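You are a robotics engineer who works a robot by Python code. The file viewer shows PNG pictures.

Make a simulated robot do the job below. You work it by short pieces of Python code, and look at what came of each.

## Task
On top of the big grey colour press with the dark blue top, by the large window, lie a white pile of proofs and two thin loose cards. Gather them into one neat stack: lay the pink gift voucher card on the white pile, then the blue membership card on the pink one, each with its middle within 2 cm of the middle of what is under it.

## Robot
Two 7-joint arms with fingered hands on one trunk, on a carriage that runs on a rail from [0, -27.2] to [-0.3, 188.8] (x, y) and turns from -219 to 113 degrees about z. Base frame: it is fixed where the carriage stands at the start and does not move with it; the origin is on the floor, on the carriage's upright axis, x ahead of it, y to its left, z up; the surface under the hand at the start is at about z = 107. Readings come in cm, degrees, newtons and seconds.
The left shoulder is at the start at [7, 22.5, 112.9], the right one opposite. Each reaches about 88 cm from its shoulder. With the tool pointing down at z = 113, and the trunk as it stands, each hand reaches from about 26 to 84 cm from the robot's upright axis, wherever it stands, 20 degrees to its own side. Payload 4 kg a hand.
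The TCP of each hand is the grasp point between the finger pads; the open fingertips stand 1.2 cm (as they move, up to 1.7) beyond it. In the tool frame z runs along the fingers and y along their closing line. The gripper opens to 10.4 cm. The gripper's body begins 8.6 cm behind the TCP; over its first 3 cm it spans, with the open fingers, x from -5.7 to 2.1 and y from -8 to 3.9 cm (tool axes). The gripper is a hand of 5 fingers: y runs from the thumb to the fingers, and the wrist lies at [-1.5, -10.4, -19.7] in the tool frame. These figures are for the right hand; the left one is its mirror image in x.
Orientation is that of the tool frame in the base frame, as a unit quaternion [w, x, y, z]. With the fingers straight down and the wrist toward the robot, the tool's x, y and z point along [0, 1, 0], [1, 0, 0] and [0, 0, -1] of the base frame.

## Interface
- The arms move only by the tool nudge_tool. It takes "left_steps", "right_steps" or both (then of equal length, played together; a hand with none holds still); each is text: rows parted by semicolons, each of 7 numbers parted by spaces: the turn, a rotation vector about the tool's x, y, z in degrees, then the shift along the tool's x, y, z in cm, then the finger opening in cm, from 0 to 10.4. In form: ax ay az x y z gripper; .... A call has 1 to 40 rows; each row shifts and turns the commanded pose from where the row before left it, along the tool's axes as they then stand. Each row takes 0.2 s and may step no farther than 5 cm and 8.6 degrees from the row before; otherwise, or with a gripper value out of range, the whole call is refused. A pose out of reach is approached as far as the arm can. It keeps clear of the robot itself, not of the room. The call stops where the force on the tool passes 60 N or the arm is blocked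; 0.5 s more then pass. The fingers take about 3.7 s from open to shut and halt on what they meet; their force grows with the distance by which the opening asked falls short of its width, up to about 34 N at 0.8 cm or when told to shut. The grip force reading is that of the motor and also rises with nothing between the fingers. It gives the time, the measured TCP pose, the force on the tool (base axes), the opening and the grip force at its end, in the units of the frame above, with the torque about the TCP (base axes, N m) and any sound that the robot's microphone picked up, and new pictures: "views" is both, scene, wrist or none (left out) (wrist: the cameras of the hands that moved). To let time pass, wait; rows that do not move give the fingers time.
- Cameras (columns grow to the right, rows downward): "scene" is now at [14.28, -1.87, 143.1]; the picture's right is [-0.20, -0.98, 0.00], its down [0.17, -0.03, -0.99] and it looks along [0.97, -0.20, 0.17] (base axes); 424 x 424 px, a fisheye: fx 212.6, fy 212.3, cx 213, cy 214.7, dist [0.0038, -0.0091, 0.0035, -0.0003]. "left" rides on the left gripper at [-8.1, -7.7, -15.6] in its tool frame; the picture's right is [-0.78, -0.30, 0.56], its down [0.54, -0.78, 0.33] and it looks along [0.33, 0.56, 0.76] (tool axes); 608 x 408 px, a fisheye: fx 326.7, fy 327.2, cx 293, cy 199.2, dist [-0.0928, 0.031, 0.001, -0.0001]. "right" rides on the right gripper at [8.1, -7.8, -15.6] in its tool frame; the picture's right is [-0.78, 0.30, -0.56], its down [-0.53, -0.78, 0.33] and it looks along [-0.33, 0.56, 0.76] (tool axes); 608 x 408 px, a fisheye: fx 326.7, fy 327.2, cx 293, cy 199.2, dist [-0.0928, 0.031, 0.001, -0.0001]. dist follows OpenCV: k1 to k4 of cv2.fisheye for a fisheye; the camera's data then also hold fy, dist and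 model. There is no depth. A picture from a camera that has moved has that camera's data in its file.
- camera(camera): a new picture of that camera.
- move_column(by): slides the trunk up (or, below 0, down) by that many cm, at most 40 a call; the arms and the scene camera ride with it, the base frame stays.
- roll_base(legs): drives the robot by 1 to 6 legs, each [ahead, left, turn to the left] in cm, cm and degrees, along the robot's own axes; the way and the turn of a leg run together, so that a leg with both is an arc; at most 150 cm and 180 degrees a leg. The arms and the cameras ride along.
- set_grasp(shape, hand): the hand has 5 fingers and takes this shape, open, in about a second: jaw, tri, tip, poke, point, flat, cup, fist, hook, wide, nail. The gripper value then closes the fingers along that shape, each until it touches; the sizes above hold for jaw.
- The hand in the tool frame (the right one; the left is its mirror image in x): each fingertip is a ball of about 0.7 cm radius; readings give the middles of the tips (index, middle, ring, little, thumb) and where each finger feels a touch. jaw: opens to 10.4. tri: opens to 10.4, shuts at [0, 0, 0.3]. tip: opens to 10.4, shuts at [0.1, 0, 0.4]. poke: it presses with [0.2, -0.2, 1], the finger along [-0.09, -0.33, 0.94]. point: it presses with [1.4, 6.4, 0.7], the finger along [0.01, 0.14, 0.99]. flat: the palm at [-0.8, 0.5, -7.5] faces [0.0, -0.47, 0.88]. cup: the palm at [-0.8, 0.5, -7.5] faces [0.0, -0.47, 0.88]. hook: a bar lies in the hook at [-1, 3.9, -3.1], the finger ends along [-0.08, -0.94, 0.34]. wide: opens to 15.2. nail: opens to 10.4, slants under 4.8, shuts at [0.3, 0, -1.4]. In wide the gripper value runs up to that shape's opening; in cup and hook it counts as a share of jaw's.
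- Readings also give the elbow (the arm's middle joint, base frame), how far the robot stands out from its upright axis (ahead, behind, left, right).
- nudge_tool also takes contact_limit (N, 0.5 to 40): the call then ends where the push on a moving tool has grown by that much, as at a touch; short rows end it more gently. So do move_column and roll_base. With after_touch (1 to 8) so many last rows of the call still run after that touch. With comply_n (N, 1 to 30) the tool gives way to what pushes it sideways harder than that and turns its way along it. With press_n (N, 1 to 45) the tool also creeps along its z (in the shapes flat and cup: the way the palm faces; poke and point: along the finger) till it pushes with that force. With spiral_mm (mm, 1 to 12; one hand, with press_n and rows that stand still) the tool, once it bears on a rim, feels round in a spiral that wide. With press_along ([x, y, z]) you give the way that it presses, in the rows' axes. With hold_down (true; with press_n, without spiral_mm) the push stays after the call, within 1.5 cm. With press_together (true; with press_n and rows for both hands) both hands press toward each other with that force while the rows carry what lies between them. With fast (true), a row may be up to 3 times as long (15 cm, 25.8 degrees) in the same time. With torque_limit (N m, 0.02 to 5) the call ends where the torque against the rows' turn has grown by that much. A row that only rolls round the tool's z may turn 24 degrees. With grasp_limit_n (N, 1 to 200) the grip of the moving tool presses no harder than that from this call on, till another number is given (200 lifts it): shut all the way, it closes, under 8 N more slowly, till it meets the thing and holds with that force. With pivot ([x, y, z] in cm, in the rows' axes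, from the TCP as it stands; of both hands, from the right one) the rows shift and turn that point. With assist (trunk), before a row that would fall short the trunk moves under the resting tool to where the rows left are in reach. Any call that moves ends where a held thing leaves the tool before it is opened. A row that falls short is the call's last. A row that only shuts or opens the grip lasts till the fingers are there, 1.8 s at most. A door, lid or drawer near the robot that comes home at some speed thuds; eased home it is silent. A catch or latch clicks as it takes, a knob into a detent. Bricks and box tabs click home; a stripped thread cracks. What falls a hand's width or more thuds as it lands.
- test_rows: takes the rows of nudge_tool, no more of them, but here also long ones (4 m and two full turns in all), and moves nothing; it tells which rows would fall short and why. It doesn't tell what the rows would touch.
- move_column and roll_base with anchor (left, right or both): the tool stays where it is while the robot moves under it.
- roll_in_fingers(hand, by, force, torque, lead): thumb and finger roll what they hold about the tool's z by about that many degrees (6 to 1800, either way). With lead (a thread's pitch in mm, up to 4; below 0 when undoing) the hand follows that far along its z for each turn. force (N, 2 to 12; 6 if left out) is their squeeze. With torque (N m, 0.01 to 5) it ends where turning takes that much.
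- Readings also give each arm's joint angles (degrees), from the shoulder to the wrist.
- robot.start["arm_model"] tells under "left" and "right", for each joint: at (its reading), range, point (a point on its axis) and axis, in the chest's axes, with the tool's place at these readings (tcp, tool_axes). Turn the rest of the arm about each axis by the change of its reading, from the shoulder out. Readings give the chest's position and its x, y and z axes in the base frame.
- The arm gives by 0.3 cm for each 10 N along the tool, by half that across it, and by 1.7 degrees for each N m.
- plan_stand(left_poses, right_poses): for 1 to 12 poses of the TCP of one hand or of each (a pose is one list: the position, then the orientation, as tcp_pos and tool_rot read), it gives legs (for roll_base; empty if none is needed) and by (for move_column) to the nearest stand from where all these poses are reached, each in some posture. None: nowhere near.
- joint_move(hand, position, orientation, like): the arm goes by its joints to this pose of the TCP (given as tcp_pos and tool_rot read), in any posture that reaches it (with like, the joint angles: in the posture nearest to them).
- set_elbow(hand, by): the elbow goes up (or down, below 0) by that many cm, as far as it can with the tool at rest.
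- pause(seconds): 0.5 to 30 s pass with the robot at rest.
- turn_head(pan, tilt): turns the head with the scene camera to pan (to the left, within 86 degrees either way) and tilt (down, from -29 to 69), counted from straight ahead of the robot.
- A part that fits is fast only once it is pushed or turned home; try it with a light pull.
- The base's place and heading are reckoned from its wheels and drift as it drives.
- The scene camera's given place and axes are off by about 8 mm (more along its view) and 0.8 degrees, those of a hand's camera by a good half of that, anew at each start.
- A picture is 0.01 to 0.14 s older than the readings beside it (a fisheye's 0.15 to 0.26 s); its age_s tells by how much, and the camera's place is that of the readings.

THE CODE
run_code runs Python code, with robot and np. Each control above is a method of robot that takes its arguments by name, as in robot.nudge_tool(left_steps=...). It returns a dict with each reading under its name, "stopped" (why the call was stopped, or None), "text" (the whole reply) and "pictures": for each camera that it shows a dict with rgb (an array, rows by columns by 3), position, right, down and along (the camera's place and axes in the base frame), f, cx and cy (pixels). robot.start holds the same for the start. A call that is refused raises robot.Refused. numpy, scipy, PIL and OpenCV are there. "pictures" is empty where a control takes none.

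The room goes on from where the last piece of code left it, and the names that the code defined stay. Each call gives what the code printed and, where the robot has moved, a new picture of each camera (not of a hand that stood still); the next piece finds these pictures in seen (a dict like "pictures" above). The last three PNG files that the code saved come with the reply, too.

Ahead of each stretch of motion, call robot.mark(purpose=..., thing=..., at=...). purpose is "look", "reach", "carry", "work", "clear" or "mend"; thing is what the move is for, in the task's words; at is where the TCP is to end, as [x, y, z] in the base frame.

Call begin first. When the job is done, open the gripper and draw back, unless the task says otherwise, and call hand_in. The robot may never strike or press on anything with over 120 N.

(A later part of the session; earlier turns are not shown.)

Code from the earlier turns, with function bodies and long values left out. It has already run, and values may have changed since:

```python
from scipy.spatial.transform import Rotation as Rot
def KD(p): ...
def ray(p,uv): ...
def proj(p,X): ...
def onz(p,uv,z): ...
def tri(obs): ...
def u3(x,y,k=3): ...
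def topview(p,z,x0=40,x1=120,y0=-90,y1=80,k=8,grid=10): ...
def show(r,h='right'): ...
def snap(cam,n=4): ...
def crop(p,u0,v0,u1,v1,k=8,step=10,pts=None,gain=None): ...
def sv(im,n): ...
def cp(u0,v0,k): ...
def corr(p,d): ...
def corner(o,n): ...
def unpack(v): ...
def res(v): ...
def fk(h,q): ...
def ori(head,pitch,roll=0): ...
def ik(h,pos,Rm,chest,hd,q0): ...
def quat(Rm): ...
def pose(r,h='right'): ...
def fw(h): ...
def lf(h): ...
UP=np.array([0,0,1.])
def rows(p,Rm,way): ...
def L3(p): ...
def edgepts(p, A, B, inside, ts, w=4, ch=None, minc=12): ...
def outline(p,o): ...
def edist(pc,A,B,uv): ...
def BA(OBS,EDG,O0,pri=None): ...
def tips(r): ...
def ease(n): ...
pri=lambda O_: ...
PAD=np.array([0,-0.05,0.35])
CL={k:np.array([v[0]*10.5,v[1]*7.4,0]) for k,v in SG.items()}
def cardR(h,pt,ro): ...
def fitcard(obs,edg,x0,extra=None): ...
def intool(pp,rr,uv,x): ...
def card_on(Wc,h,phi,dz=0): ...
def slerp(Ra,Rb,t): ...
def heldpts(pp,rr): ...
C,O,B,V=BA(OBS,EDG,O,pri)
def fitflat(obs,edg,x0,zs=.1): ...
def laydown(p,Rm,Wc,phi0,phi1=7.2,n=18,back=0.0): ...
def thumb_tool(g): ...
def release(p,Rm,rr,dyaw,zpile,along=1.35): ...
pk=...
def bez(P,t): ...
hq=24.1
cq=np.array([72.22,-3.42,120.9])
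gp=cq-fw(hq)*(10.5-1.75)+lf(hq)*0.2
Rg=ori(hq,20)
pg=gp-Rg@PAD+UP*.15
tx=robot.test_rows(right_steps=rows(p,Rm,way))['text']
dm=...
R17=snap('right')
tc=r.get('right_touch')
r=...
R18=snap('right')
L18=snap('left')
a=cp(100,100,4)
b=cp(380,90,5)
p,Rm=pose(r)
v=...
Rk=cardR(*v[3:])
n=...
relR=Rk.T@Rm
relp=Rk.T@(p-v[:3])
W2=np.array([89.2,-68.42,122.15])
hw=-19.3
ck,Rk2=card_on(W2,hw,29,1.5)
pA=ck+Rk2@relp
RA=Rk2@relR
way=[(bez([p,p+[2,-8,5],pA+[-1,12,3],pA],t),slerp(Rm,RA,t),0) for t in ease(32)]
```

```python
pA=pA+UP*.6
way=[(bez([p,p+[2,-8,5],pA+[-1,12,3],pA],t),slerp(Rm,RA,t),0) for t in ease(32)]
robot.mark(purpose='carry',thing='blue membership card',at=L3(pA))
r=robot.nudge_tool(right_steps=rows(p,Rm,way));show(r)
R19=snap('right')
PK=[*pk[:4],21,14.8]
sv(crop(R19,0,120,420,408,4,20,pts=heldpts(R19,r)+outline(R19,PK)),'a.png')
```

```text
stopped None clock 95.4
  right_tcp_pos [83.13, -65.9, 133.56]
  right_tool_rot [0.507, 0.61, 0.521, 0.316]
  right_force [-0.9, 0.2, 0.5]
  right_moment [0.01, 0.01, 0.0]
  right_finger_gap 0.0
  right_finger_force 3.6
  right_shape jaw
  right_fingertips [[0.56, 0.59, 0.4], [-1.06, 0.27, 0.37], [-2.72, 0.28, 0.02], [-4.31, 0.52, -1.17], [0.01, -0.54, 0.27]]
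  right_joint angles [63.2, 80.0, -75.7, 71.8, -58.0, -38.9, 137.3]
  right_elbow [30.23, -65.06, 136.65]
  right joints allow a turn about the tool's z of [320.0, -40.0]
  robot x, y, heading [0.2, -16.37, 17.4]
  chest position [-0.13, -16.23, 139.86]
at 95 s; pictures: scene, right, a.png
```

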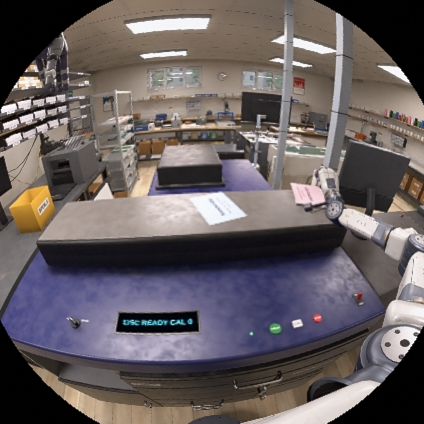

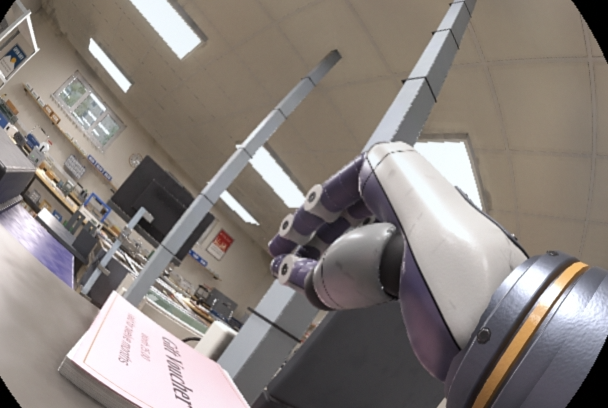

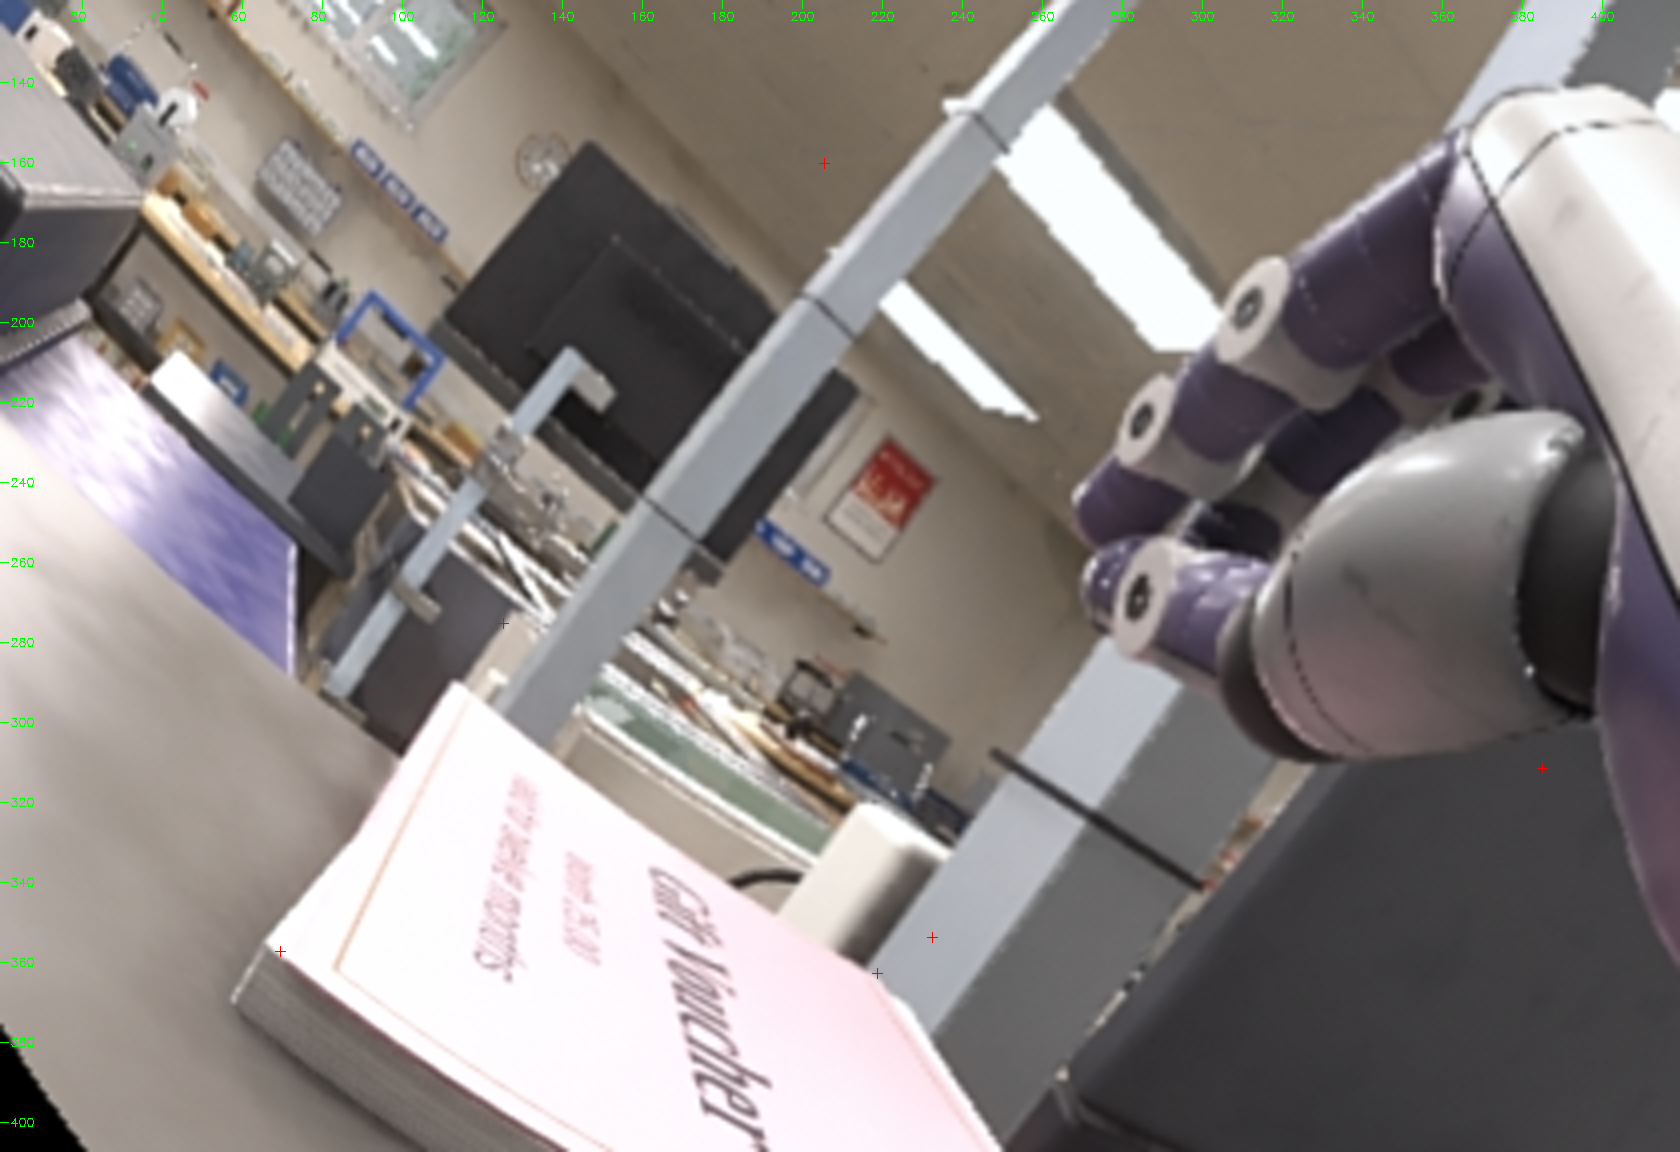

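```python
print(r['text'])
L19=snap('left');S19=snap('scene')
sv(np.concatenate([topview(corr(x,C[x['cam']]),120.9,x0=55,x1=105,y0=-50,y1=0,k=16,grid=5) for x in(L19,S19)],1),'c.png')
sv(crop(L19,450,50,608,200,6,20),'b.png')
```

```text
clock: 95.4
left_tcp_pos: [55.85, 11.24, 168.07]
left_tool_rot: [-0.001, 0.59, 0.807, 0.0]
left_force: [0.3, 0.3, -0.3]
left_moment: [-0.02, 0.02, 0.01]
left_finger_gap: 10.34
left_finger_force: 0.0
left_shape: jaw
left_fingertips: [[-0.56, 5.82, 0.33], [1.07, 5.91, 0.36], [2.72, 6.01, 0.0], [4.28, 5.75, -1.89], [-0.06, -5.86, 0.19]]
left_joint angles: [134.1, -6.4, -49.2, 10.0, 51.4, -103.5, 14.4]
left_elbow: [23.46, 9.43, 164.42]
right_tcp_pos: [83.13, -65.9, 133.56]
right_tool_rot: [0.507, 0.61, 0.521, 0.316]
right_force: [-0.9, 0.2, 0.5]
right_moment: [0.01, 0.01, 0.0]
right_finger_gap: 0.0
right_finger_force: 3.6
right_shape: jaw
right_fingertips: [[0.56, 0.59, 0.4], [-1.06, 0.27, 0.37], [-2.72, 0.28, 0.02], [-4.31, 0.52, -1.17], [0.01, -0.54, 0.27]]
right_joint angles: [63.2, 80.0, -75.7, 71.8, -58.0, -38.9, 137.3]
right_elbow: [30.23, -65.06, 136.65]
right joints allow a turn about the tool's z of: [320.0, -40.0]
trunk travel left (down, up): [-89.4, 4.6]
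robot x, y, heading: [0.2, -16.37, 17.4]
stands out: [80.4, 22.8, 220.4, 76.4]
chest position: [-0.13, -16.23, 139.86]
chest axes: [[0.9532, 0.3023, 0.0], [-0.3023, 0.9532, 0.0], [0.0, 0.0, 1.0]]
head pan, tilt: [-25.0, 31.9]
at 95 s; pictures: c.png, b.png
```

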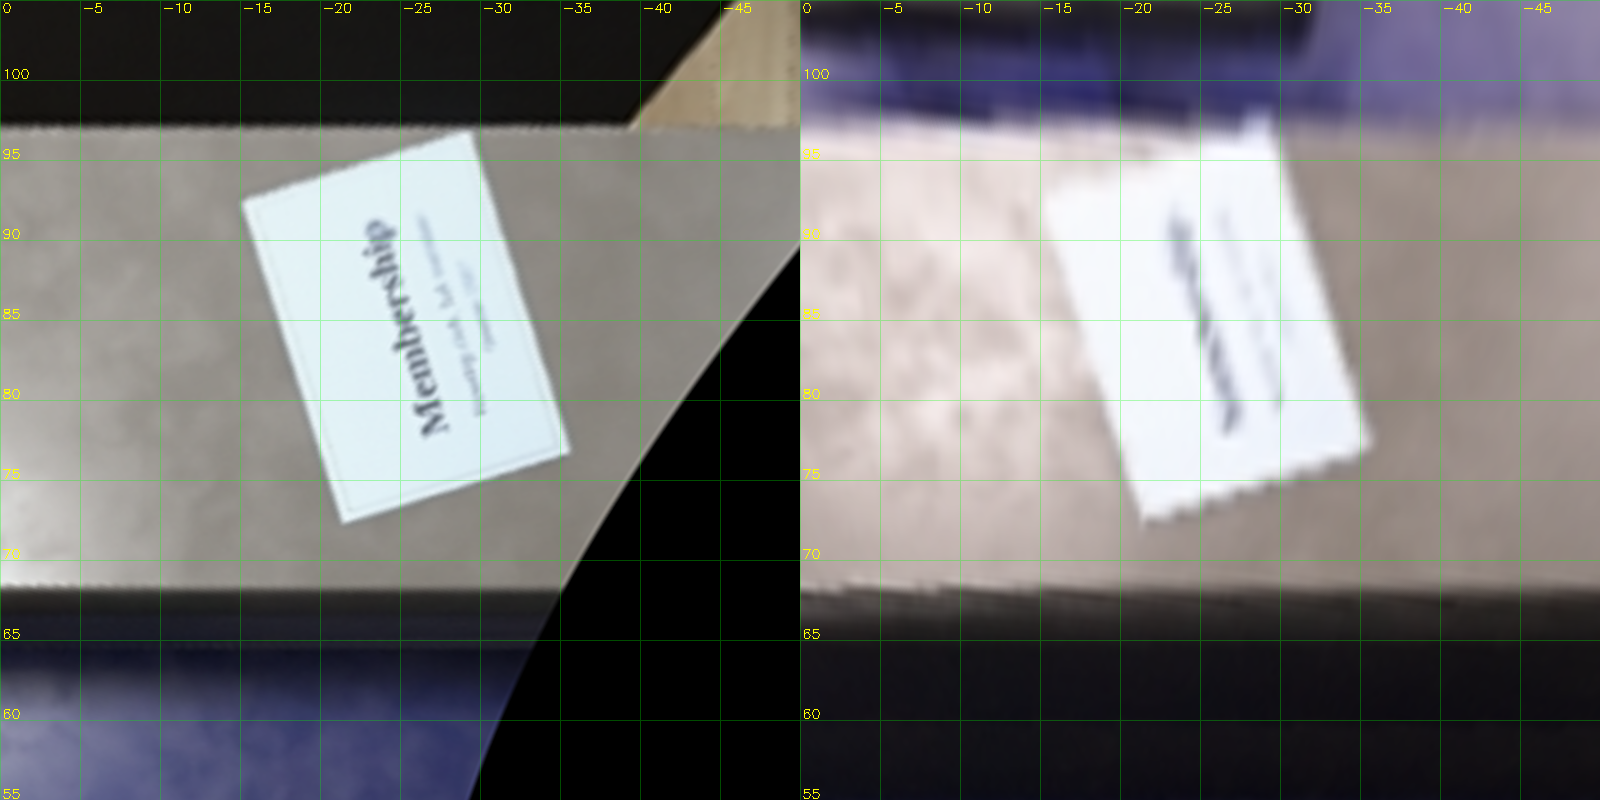

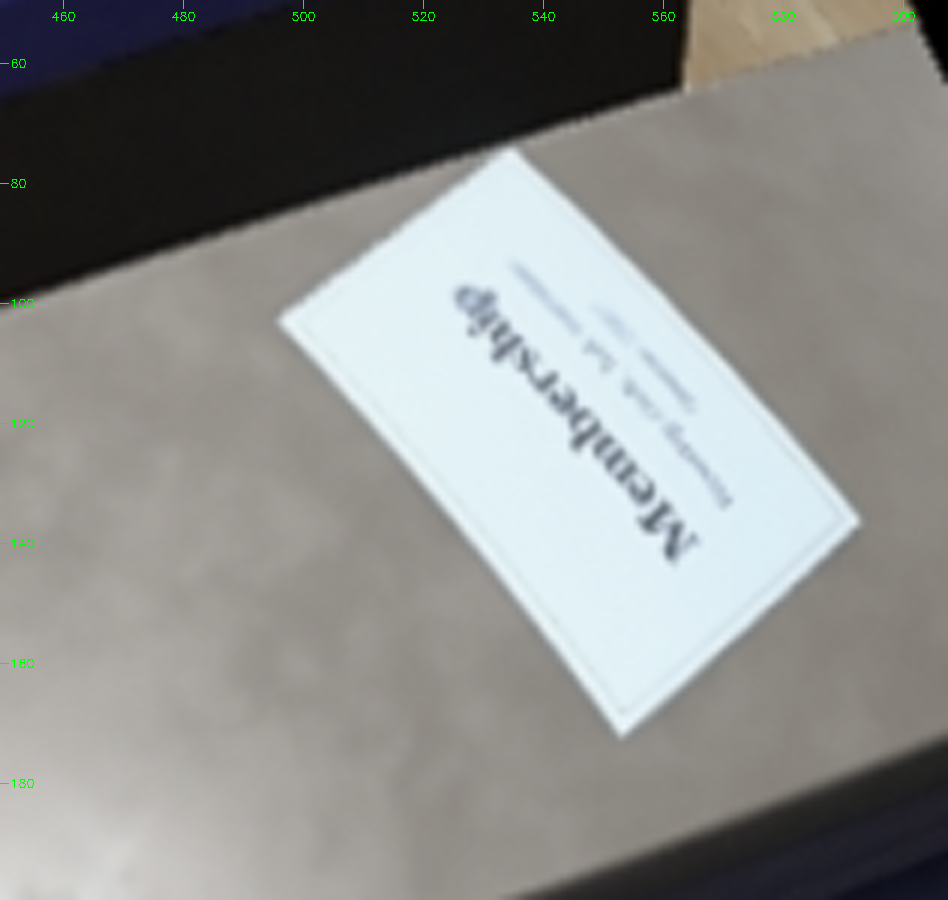

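```python
cb=np.array([84.5,-25.35,120.92]);hb=17.1
MT=np.array([-1.04,10.63,-2.0])
Rf=Rot.from_rotvec(fw(hb)*np.radians(1)).as_matrix()@ori(hb,84)
print([(Rf@np.array(t))[2].round(2) for t in([1.23,9.64,-2.5],MT,[-3.37,9.83,-2.38])])
ch=np.array(r['chest position'])
for yy in(-30,-33,-36):
    g_=np.array([72.6,yy,121.2])-fw(hb)*8.8-lf(hb)*2.2
    print(yy,ik('right',g_,ori(hb,19),ch,17.4,np.array([55,57,-88,115,-45,-80,110.])))
tp=cb-fw(hb)*.3+UP*.62
p,Rm=pose(r)
pH=tp+UP*6.0-Rf@MT
way=[(bez([p,p+[-4,10,1],pH+[0,-6,5],pH],t),slerp(Rm,Rf,t),min(10.4,1.3+.55*i)) for i,t in enumerate(ease(20))]
tx=robot.test_rows(right_steps=rows(p,Rm,way))['text'];print(pH,tx)
if tx.startswith('every'):
    robot.mark(purpose='mend',thing='blue membership card',at=L3(pH))
    r=robot.nudge_tool(right_steps=rows(p,Rm,way))
    r=robot.set_grasp(shape='flat',hand='right');show(r);print(tips(r))
R20=snap('right')
sv(topview(corr(R20,C['right']),120.92,x0=55,x1=105,y0=-50,y1=0,k=16,grid=5),'c.png')
```

```text
[np.float64(3.51), np.float64(3.08), np.float64(3.34)]
-30 (array([ 51.61,  79.56, -90.59, 115.46, -68.8 , -64.04, 139.  ]), np.float64(2.6939915796386754e-05), array([ 29.23, -65.27, 134.8 ]), array([ 44.19, -42.61, 117.74]))
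-33 (array([ 50.92,  83.14, -90.82, 114.06, -71.8 , -63.09, 144.54]), np.float64(3.75344218644415e-05), array([ 27.76, -66.19, 136.03]), array([ 44.19, -45.61, 117.74]))
-36 (array([ 50.37,  86.33, -91.24, 112.17, -74.9 , -62.44, 150.28]), np.float64(5.419358426348941e-05), array([ 26.42, -66.91, 137.17]), array([ 44.19, -48.61, 117.74]))
[ 73.99 -27.44 124.46] every row is in reach
right fingertips at the last pose, as now bent (base frame): [[74.7, -26.8, 124.1], [74.9, -28.5, 124.0], [75.3, -30.0, 124.4], [75.8, -31.6, 125.6], [73.8, -27.7, 124.1]]
stopped None clock 100.7
  right_tcp_pos [74.21, -27.39, 124.37]
  right_tool_rot [0.025, 0.595, 0.802, 0.046]
  right_force [0.7, 0.6, 0.2]
  right_moment [-0.02, -0.01, -0.01]
  right_finger_gap 0.01
  right_finger_force 0.1
  right_shape flat
  right_fingertips [[1.06, 9.27, -2.15], [-1.11, 10.23, -1.48], [-3.27, 9.24, -1.92], [-5.35, 7.16, -3.11], [4.84, 5.32, -4.58]]
  right_joint angles [85.5, 57.2, -78.4, 90.0, 63.3, -61.9, 38.0]
  right_elbow [41.01, -56.25, 138.64]
  robot x, y, heading [0.2, -16.37, 17.4]
  chest position [-0.14, -16.22, 139.86]
[[ 82.52 -23.8  127.48]
 [ 84.13 -25.57 126.88]
 [ 83.78 -27.94 127.19]
 [ 82.29 -30.59 128.13]
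 [ 77.43 -21.43 129.55]]
at 101 s; pictures: scene, right, c.png
```

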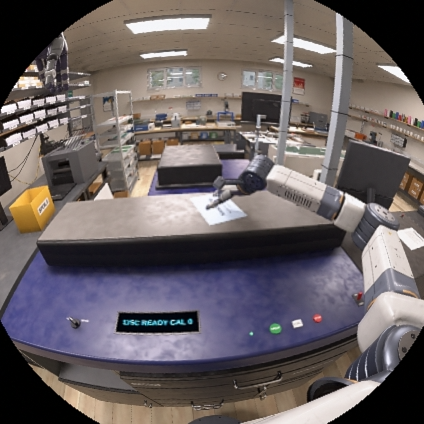

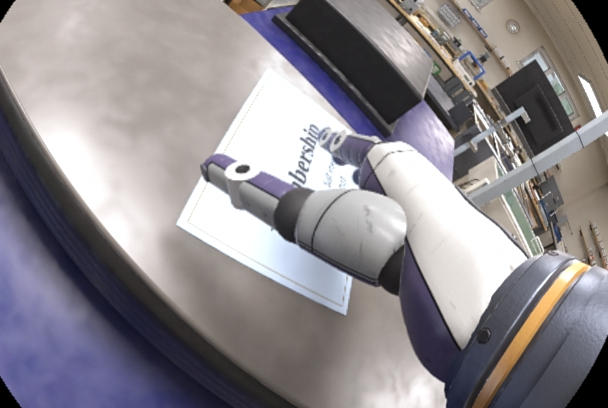

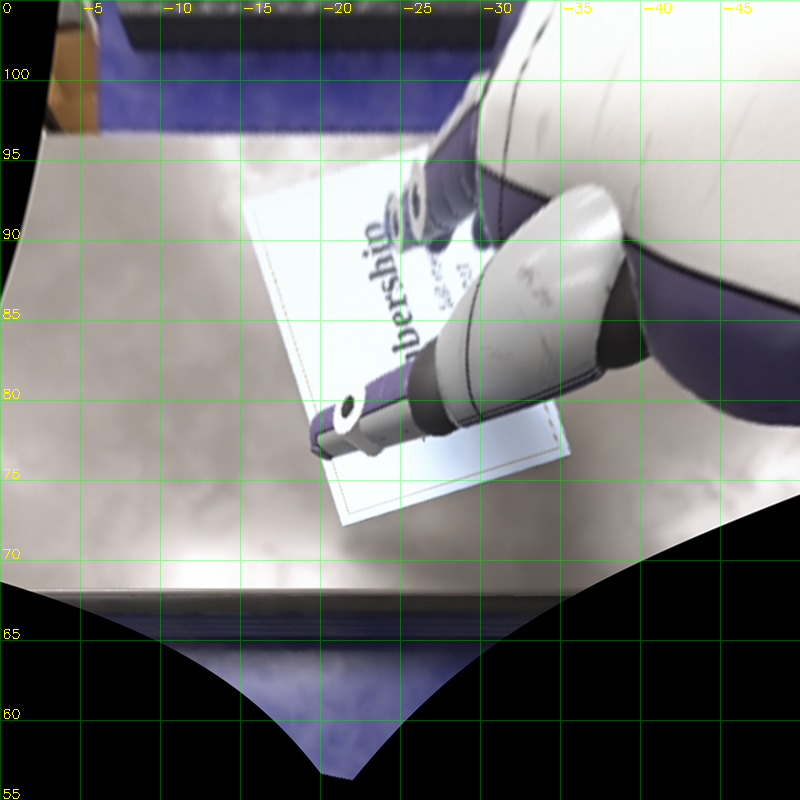

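```python
cb=np.array([84.35,-25.35,120.92]);tp=cb+lf(hb)*.6+UP*.62
Rf=Rot.from_rotvec(fw(hb)*np.radians(5)).as_matrix()@ori(hb,84)
p,Rm=pose(r);t0=p+Rm@MT
way=[]
for t in np.linspace(0,1,12)[1:]:
    RR=slerp(Rm,Rf,t);way.append((t0+(tp+UP*.7-t0)*t-RR@MT,RR,10.4))
way+=[(tp+UP*h-Rf@MT,Rf,10.4) for h in np.arange(.5,-1.0,-.12)]
robot.mark(purpose='mend',thing='blue membership card',at=L3(tp-Rf@MT))
r=robot.nudge_tool(right_steps=rows(p,Rm,way),contact_limit=2.5);show(r);print(tips(r))
if r['stopped'] and tips(r)[1,2]<121.9:
    p,Rm=pose(r);t0=p+Rm@MT;way=[]
    for t in [0,0]+list(ease(19)):
        RR=Rot.from_euler('z',-15*t,degrees=True).as_matrix()@Rm
        way.append((t0+np.array([-11.8,-9,0])*t-RR@MT,RR,10.4))
    robot.mark(purpose='mend',thing='blue membership card',at=L3(way[-1][0]))
    r=robot.nudge_tool(right_steps=rows(p,Rm,way),press_n=4,press_along=[float(v) for v in Rm.T@-UP]);show(r)
    print(tips(r))
R21=snap('right');L21=snap('left')
sv(np.concatenate([topview(corr(x,C[x['cam']]),120.9,x0=52,x1=100,y0=-60,y1=-12,k=16,grid=5) for x in(R21,L21)],1),'c.png')
```

```text
stopped stopped in row 20 (right hand): the force on the tool changed by as much as was asked; the commanded pose now lies on the row's line, as far along as the tool got clock 105.2
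  right_tcp_pos [73.83, -26.76, 118.55]
  right_tool_rot [-0.002, 0.594, 0.801, 0.069]
  right_force [-0.4, 0.8, 1.8]
  right_moment [0.0, -0.12, -0.01]
  right_finger_gap 0.01
  right_finger_force 0.1
  right_shape flat
  right_fingertips [[1.17, 9.45, -2.3], [-1.15, 10.74, -2.14], [-3.32, 9.84, -2.36], [-5.34, 7.33, -3.35], [4.01, 5.65, -4.63]]
  right_touch [None, [-1.09, 10.68, -1.52], None, None, None]
  right_joint angles [79.4, 58.0, -80.4, 90.1, 61.4, -52.8, 41.8]
  right_elbow [40.56, -56.43, 136.54]
  right joints allow a turn about the tool's z of [140.0, -100.0]
  robot x, y, heading [0.2, -16.37, 17.4]
  chest position [-0.16, -16.23, 139.84]
[[ 82.31 -23.22 121.95]
 [ 84.23 -25.04 121.73]
 [ 83.99 -27.39 121.67]
 [ 82.12 -30.14 122.21]
 [ 77.67 -21.86 124.09]]
stopped None clock 110.0
  right_tcp_pos [62.0, -32.85, 118.42]
  right_tool_rot [0.01, 0.692, 0.718, 0.069]
  right_force [0.3, 0.2, 5.3]
  right_moment [-0.03, -0.47, 0.09]
  right_finger_gap 0.01
  right_finger_force 0.1
  right_shape flat
  right_fingertips [[1.26, 9.38, -2.13], [-1.04, 10.56, -1.88], [-3.19, 9.83, -2.42], [-5.52, 7.32, -3.29], [4.01, 5.65, -4.63]]
  right_touch [None, [-1.06, 10.55, -1.34], None, None, None]
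  right_joint angles [74.1, 76.0, -78.0, 120.5, 46.7, -65.5, 70.3]
  right_elbow [32.72, -64.02, 137.47]
  right joints allow a turn about the tool's z of [110.0, -220.0]
  robot x, y, heading [0.2, -16.37, 17.4]
  chest position [-0.18, -16.19, 139.84]
[[ 71.03 -31.48 121.69]
 [ 72.32 -33.71 121.39]
 [ 71.63 -35.92 121.67]
 [ 69.14 -38.39 122.06]
 [ 66.94 -29.07 123.97]]
at 110 s; pictures: scene, right, c.png
```

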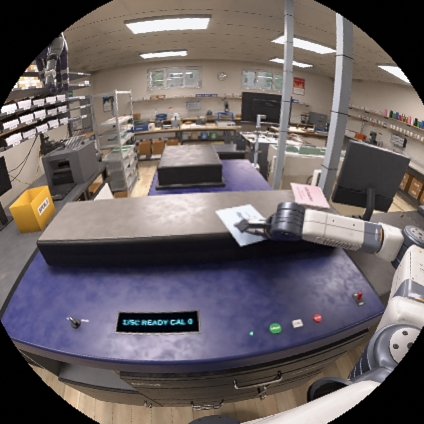

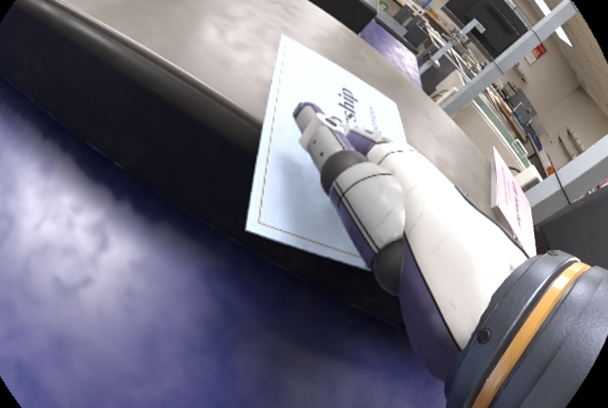

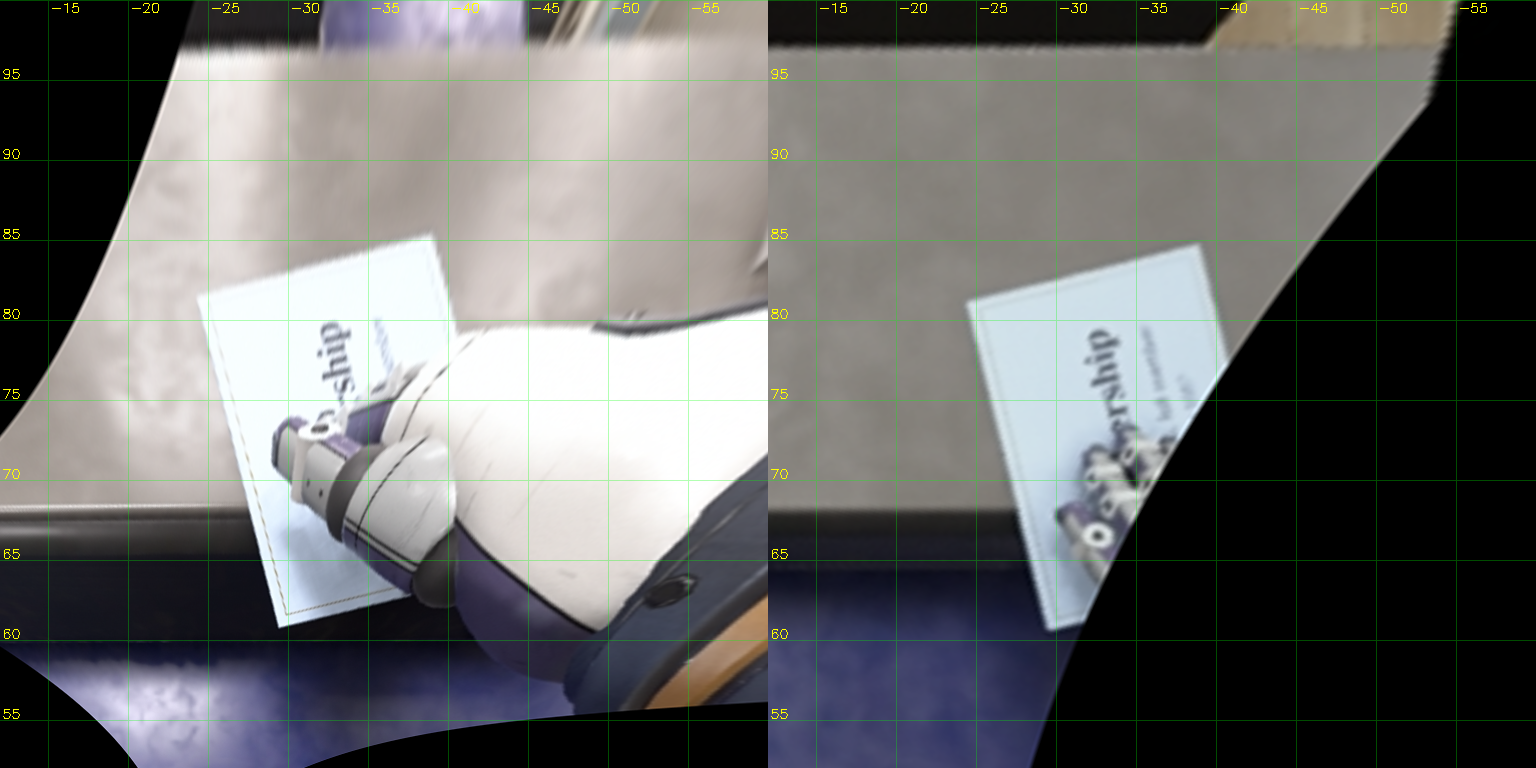

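```python
hq=13.8;cq=np.array([72.6,-34.05,120.9])
gp=cq-fw(hq)*(10.5-2.0)-lf(hq)*2.3
Rg=ori(hq,19);pg=gp-Rg@PAD
p,Rm=pose(r)
pm=pg-fw(hq)*1.6;pm[2]=124.5;Rmid=ori(hq,75)
way=[(p+(pm-p)*[t*t,t*t,t],slerp(Rm,Rmid,t*t),10.4) for t in ease(7)]
robot.mark(purpose='mend',thing='blue membership card',at=L3(pg))
r=robot.nudge_tool(right_steps=rows(p,Rm,way))
r=robot.set_grasp(shape='jaw',hand='right');show(r);print(tips(r))
R22=snap('right');L22=snap('left')
sv(np.concatenate([topview(corr(x,C[x['cam']]),120.95,x0=55,x1=90,y0=-52,y1=-17,k=24,grid=5) for x in(R22,L22)],1),'c.png')
```

```text
stopped None clock 112.8
  right_tcp_pos [62.88, -38.96, 124.22]
  right_tool_rot [0.074, 0.615, 0.778, 0.1]
  right_force [-0.1, -0.7, 0.3]
  right_moment [0.0, 0.0, 0.0]
  right_finger_gap 9.7
  right_finger_force 0.0
  right_shape jaw
  right_fingertips [[0.61, 5.85, 0.17], [-1.15, 6.16, 0.38], [-2.84, 6.57, -0.22], [-4.37, 6.01, -2.18], [1.08, -5.16, 0.45]]
  right_joint angles [76.1, 88.4, -74.2, 120.5, 55.3, -52.4, 48.4]
  right_elbow [26.43, -66.72, 139.73]
  robot x, y, heading [0.2, -16.37, 17.4]
  chest position [-0.14, -16.23, 139.84]
[[ 68.3  -37.05 125.5 ]
 [ 69.05 -38.68 125.36]
 [ 69.68 -40.27 126.03]
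 [ 69.04 -42.01 127.78]
 [ 57.87 -39.03 122.52]]
at 113 s; pictures: scene, right, c.png
```

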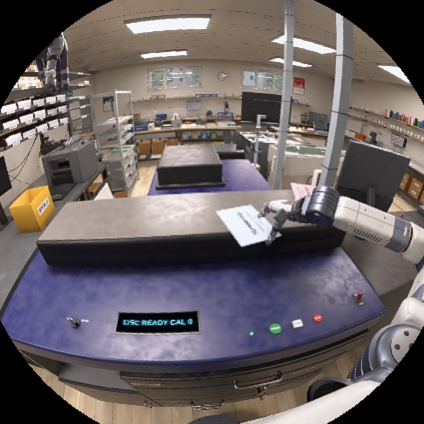

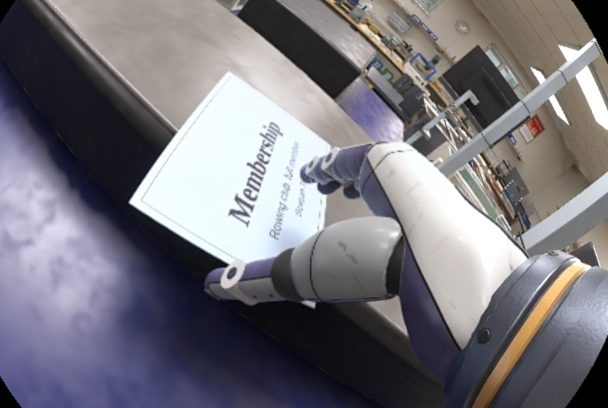

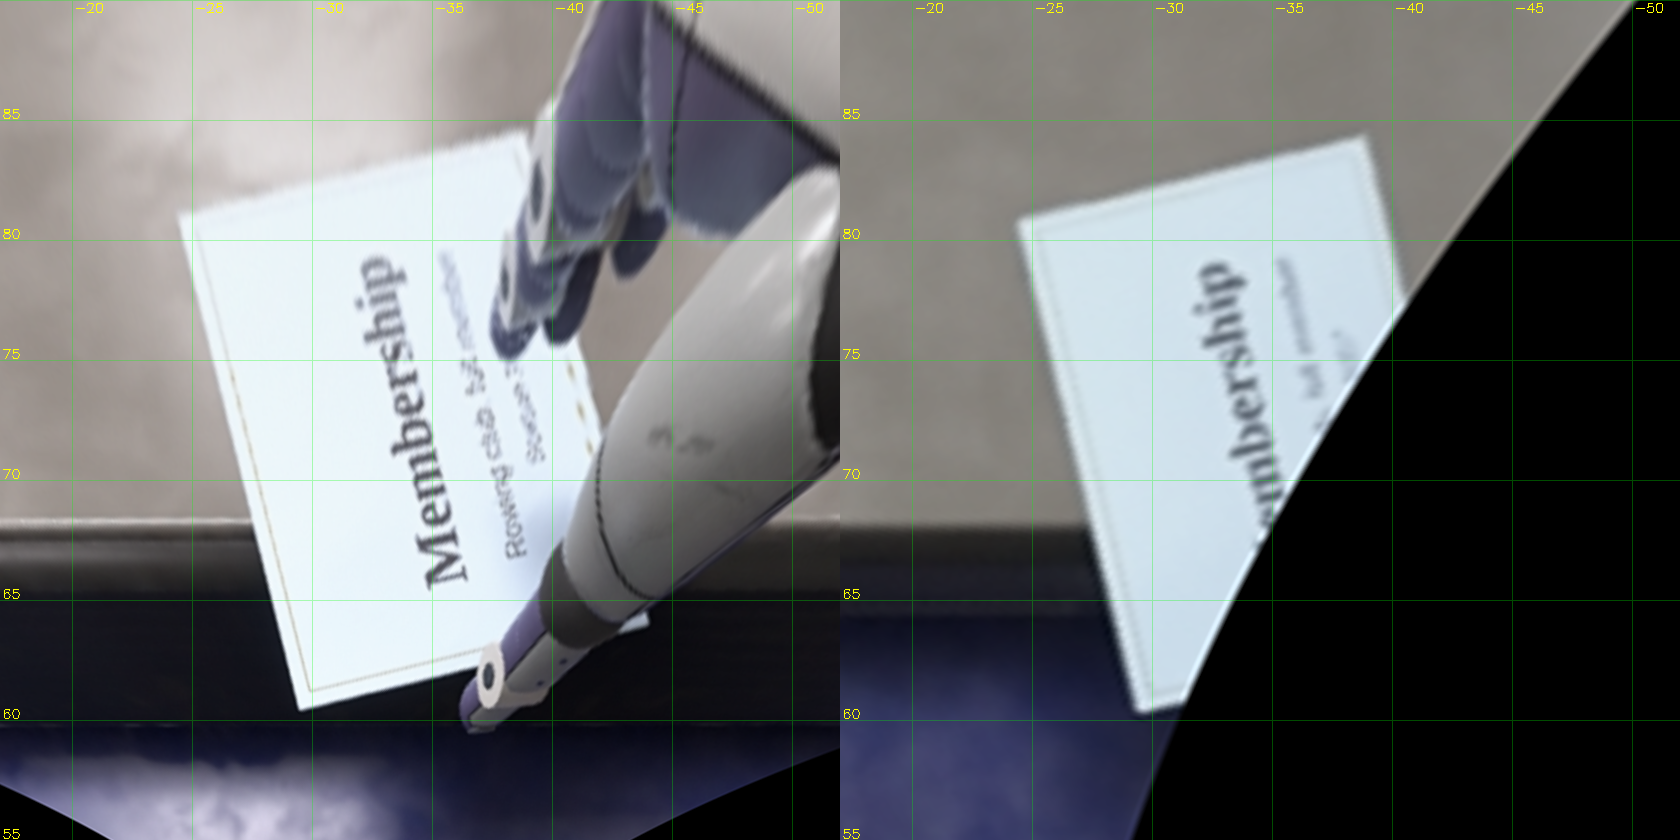

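```python
hq=13.7;cq=np.array([72.33,-34.2,120.9])
gp=cq-fw(hq)*(10.5-2.15)-lf(hq)*2.4
Rg=ori(hq,19);pg=gp-Rg@PAD+UP*.2
p,Rm=pose(r)
n=16
way=[(p+(pg-p)*[t**3,t**3,t],slerp(Rm,Rg,t),10.4+(3-10.4)*i/(n-1)) for i,t in enumerate(ease(n))]
tx=robot.test_rows(right_steps=rows(p,Rm,way))['text'];print(tx)
dm=9
for pp,RR,g in way:
    th=pp+RR@[0,-g/2-.5,.3]-gp;dm=min(dm,np.hypot(th@fw(hq)+2.15,th[2]))
print('thumb clearance',dm)
if tx.startswith('every') and dm>1.6:
    robot.mark(purpose='mend',thing='blue membership card',at=L3(pg))
    r=robot.nudge_tool(right_steps=rows(p,Rm,way),contact_limit=9);show(r);print(tips(r),pg)
R23=snap('right')
sv(crop(R23,100,100,460,360,4,20,pts=outline(R23,[*cq,hq,21,14.8])+[proj(corr(R23,C['right']),x) for x in list(tips(r))+[gp]]),'a.png')
```

```text
every row is in reach
right fingertips at the last pose, as now bent (base frame): [[66.5, -37.4, 126.8], [67.1, -39.0, 126.9], [67.2, -40.8, 127.2], [65.6, -42.8, 127.6], [63.0, -38.2, 115.9]]
thumb clearance 1.9507816320114157
stopped None clock 116.6
  right_tcp_pos [64.54, -38.66, 121.3]
  right_tool_rot [0.359, 0.501, 0.642, 0.457]
  right_force [-0.1, 0.2, -0.5]
  right_moment [0.0, -0.02, -0.01]
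  right_finger_gap 2.95
  right_finger_force 0.1
  right_shape jaw
  right_fingertips [[0.54, 2.12, 0.35], [-1.12, 2.18, 0.53], [-2.71, 2.16, -0.01], [-4.25, 2.46, -1.14], [-0.01, -2.2, 0.29]]
  right_joint angles [58.3, 83.8, -99.4, 115.8, -68.6, -66.7, 141.6]
  right_elbow [28.06, -65.84, 136.5]
  right joints allow a turn about the tool's z of [180.0, -80.0]
  robot x, y, heading [0.2, -16.37, 17.4]
  chest position [-0.15, -16.23, 139.84]
[[ 65.4  -37.88 123.19]
 [ 65.98 -39.45 123.19]
 [ 65.86 -41.12 123.35]
 [ 65.29 -42.84 124.01]
 [ 64.12 -38.78 119.13]] [ 64.48 -38.58 121.26]
at 117 s; pictures: scene, right, a.png
```

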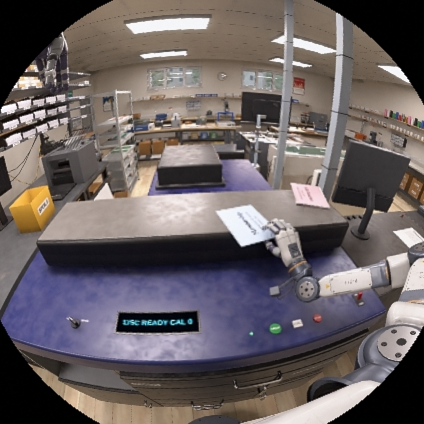

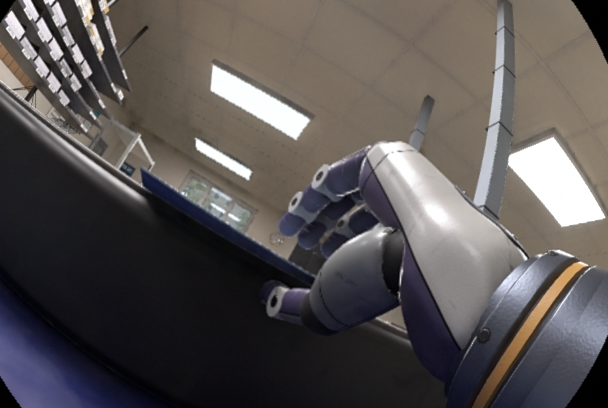

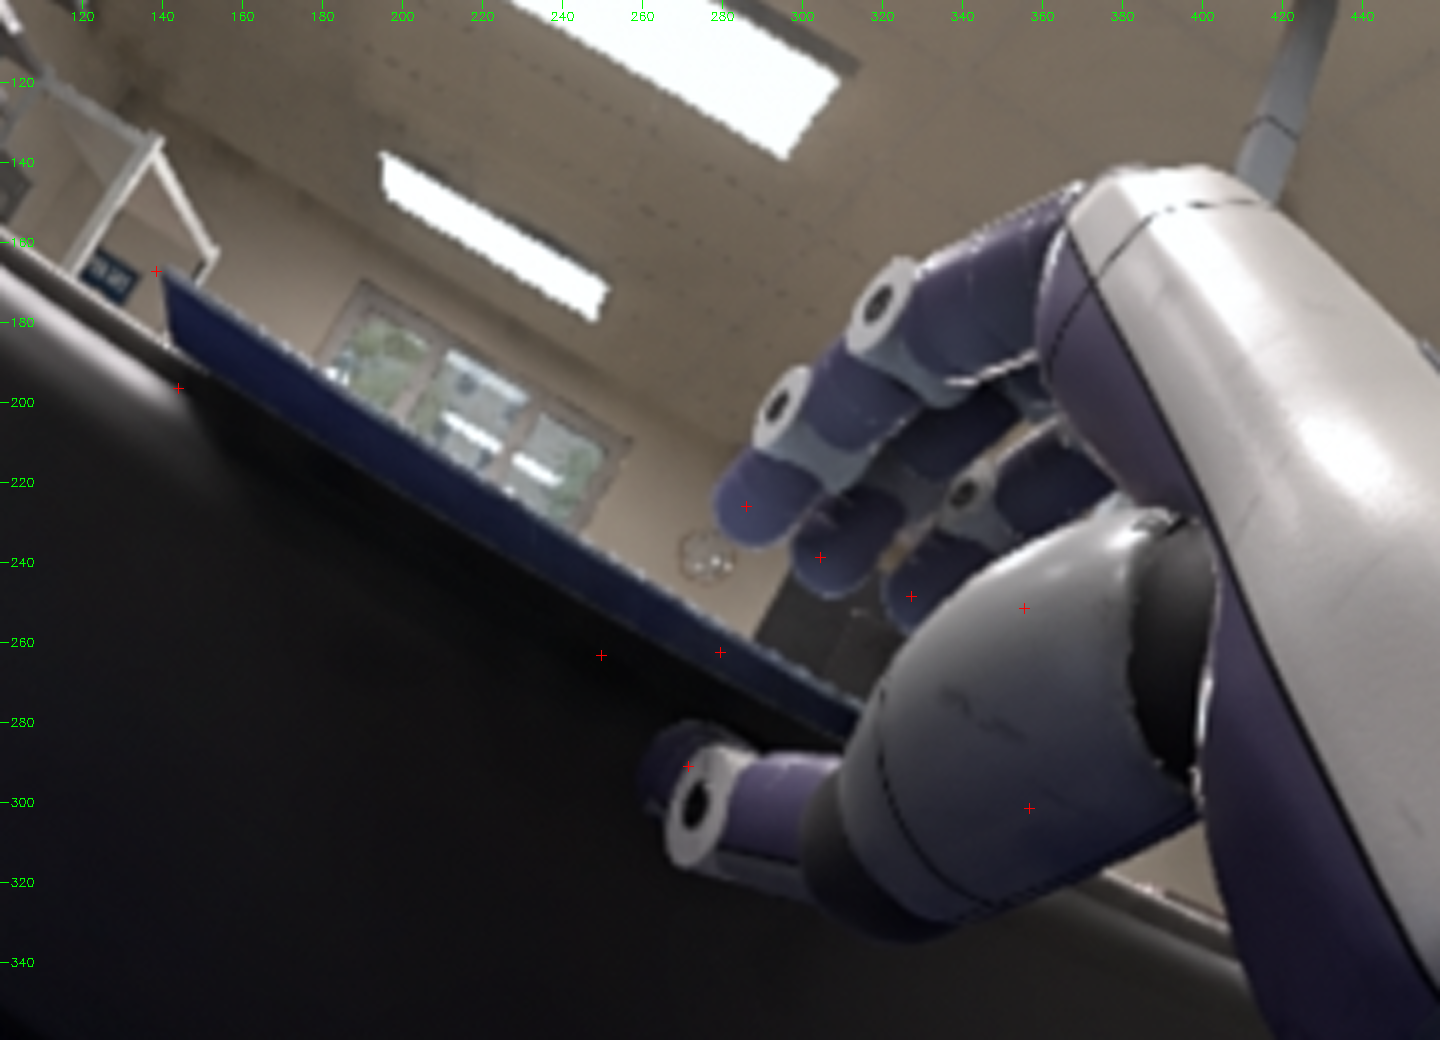

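```python
p,Rm=pose(r)
way=[(p,Rm,2.0)]+[(p+UP*.05,Rm,0)]*7
robot.mark(purpose='mend',thing='blue membership card',at=L3(way[-1][0]))
r=robot.nudge_tool(right_steps=rows(p,Rm,way),grasp_limit_n=8);show(r)
tc=r.get('right_touch')
if tc and tc[4] and (tc[0] or tc[1]) and r['right_finger_force']>5:
    p,Rm=pose(r);R2_=ori(0,19)
    way=[(p+UP*12*t+np.array([4,-1,0])*t*t,slerp(Rm,Rm,t),0) for t in ease(12)]
    robot.mark(purpose='carry',thing='blue membership card',at=L3(way[-1][0]))
    r=robot.nudge_tool(right_steps=rows(p,Rm,way));show(r)
R24=snap('right');L24=snap('left')
sv(crop(R24,80,100,480,400,4,20),'a.png')
```

```text
stopped None clock 120.6
  right_tcp_pos [64.63, -38.56, 121.41]
  right_tool_rot [0.36, 0.501, 0.641, 0.457]
  right_force [0.6, 0.0, -0.9]
  right_mean force [-0.18, 0.03, 0.09]
  right_moment [-0.01, -0.1, -0.01]
  right_finger_gap 0.0
  right_finger_force 7.7
  right_shape jaw
  right_fingertips [[0.58, 0.56, 0.39], [-1.1, 0.75, 0.27], [-2.71, 0.52, -0.03], [-4.13, 0.36, -1.13], [0.0, -0.66, 0.24]]
  right_touch [[0.55, 0.19, 0.62], [-1.09, 0.1, 0.45], [-2.69, -0.04, 0.09], None, [0.05, -0.27, -0.16]]
  right_joint angles [58.3, 83.7, -99.3, 115.8, -68.5, -66.8, 141.4]
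  right_elbow [27.98, -66.36, 136.58]
  right joints allow a turn about the tool's z of [180.0, -80.0]
  robot x, y, heading [0.2, -16.37, 17.4]
  chest position [-0.14, -16.23, 139.84]
stopped None clock 123.4
  right_tcp_pos [68.81, -39.63, 133.35]
  right_tool_rot [0.359, 0.501, 0.642, 0.456]
  right_force [-0.6, 0.8, -0.5]
  right_moment [-0.02, 0.04, 0.0]
  right_finger_gap 0.0
  right_finger_force 7.8
  right_shape jaw
  right_fingertips [[0.62, 0.56, 0.52], [-1.14, 0.57, 0.39], [-2.82, 0.32, -0.1], [-4.14, 0.24, -1.35], [-0.01, -0.58, 0.31]]
  right_touch [[0.7, 0.21, 0.3], [-0.94, 0.08, 0.14], [-2.6, -0.21, -0.18], [-4.08, -0.14, -1.4], [0.05, -0.08, 0.37]]
  right_joint angles [67.7, 90.2, -86.3, 118.6, -53.8, -47.5, 134.0]
  right_elbow [25.88, -67.4, 139.51]
  right joints allow a turn about the tool's z of [150.0, -50.0]
  robot x, y, heading [0.2, -16.37, 17.4]
  chest position [-0.13, -16.23, 139.84]
at 123 s; pictures: scene, right, a.png
```

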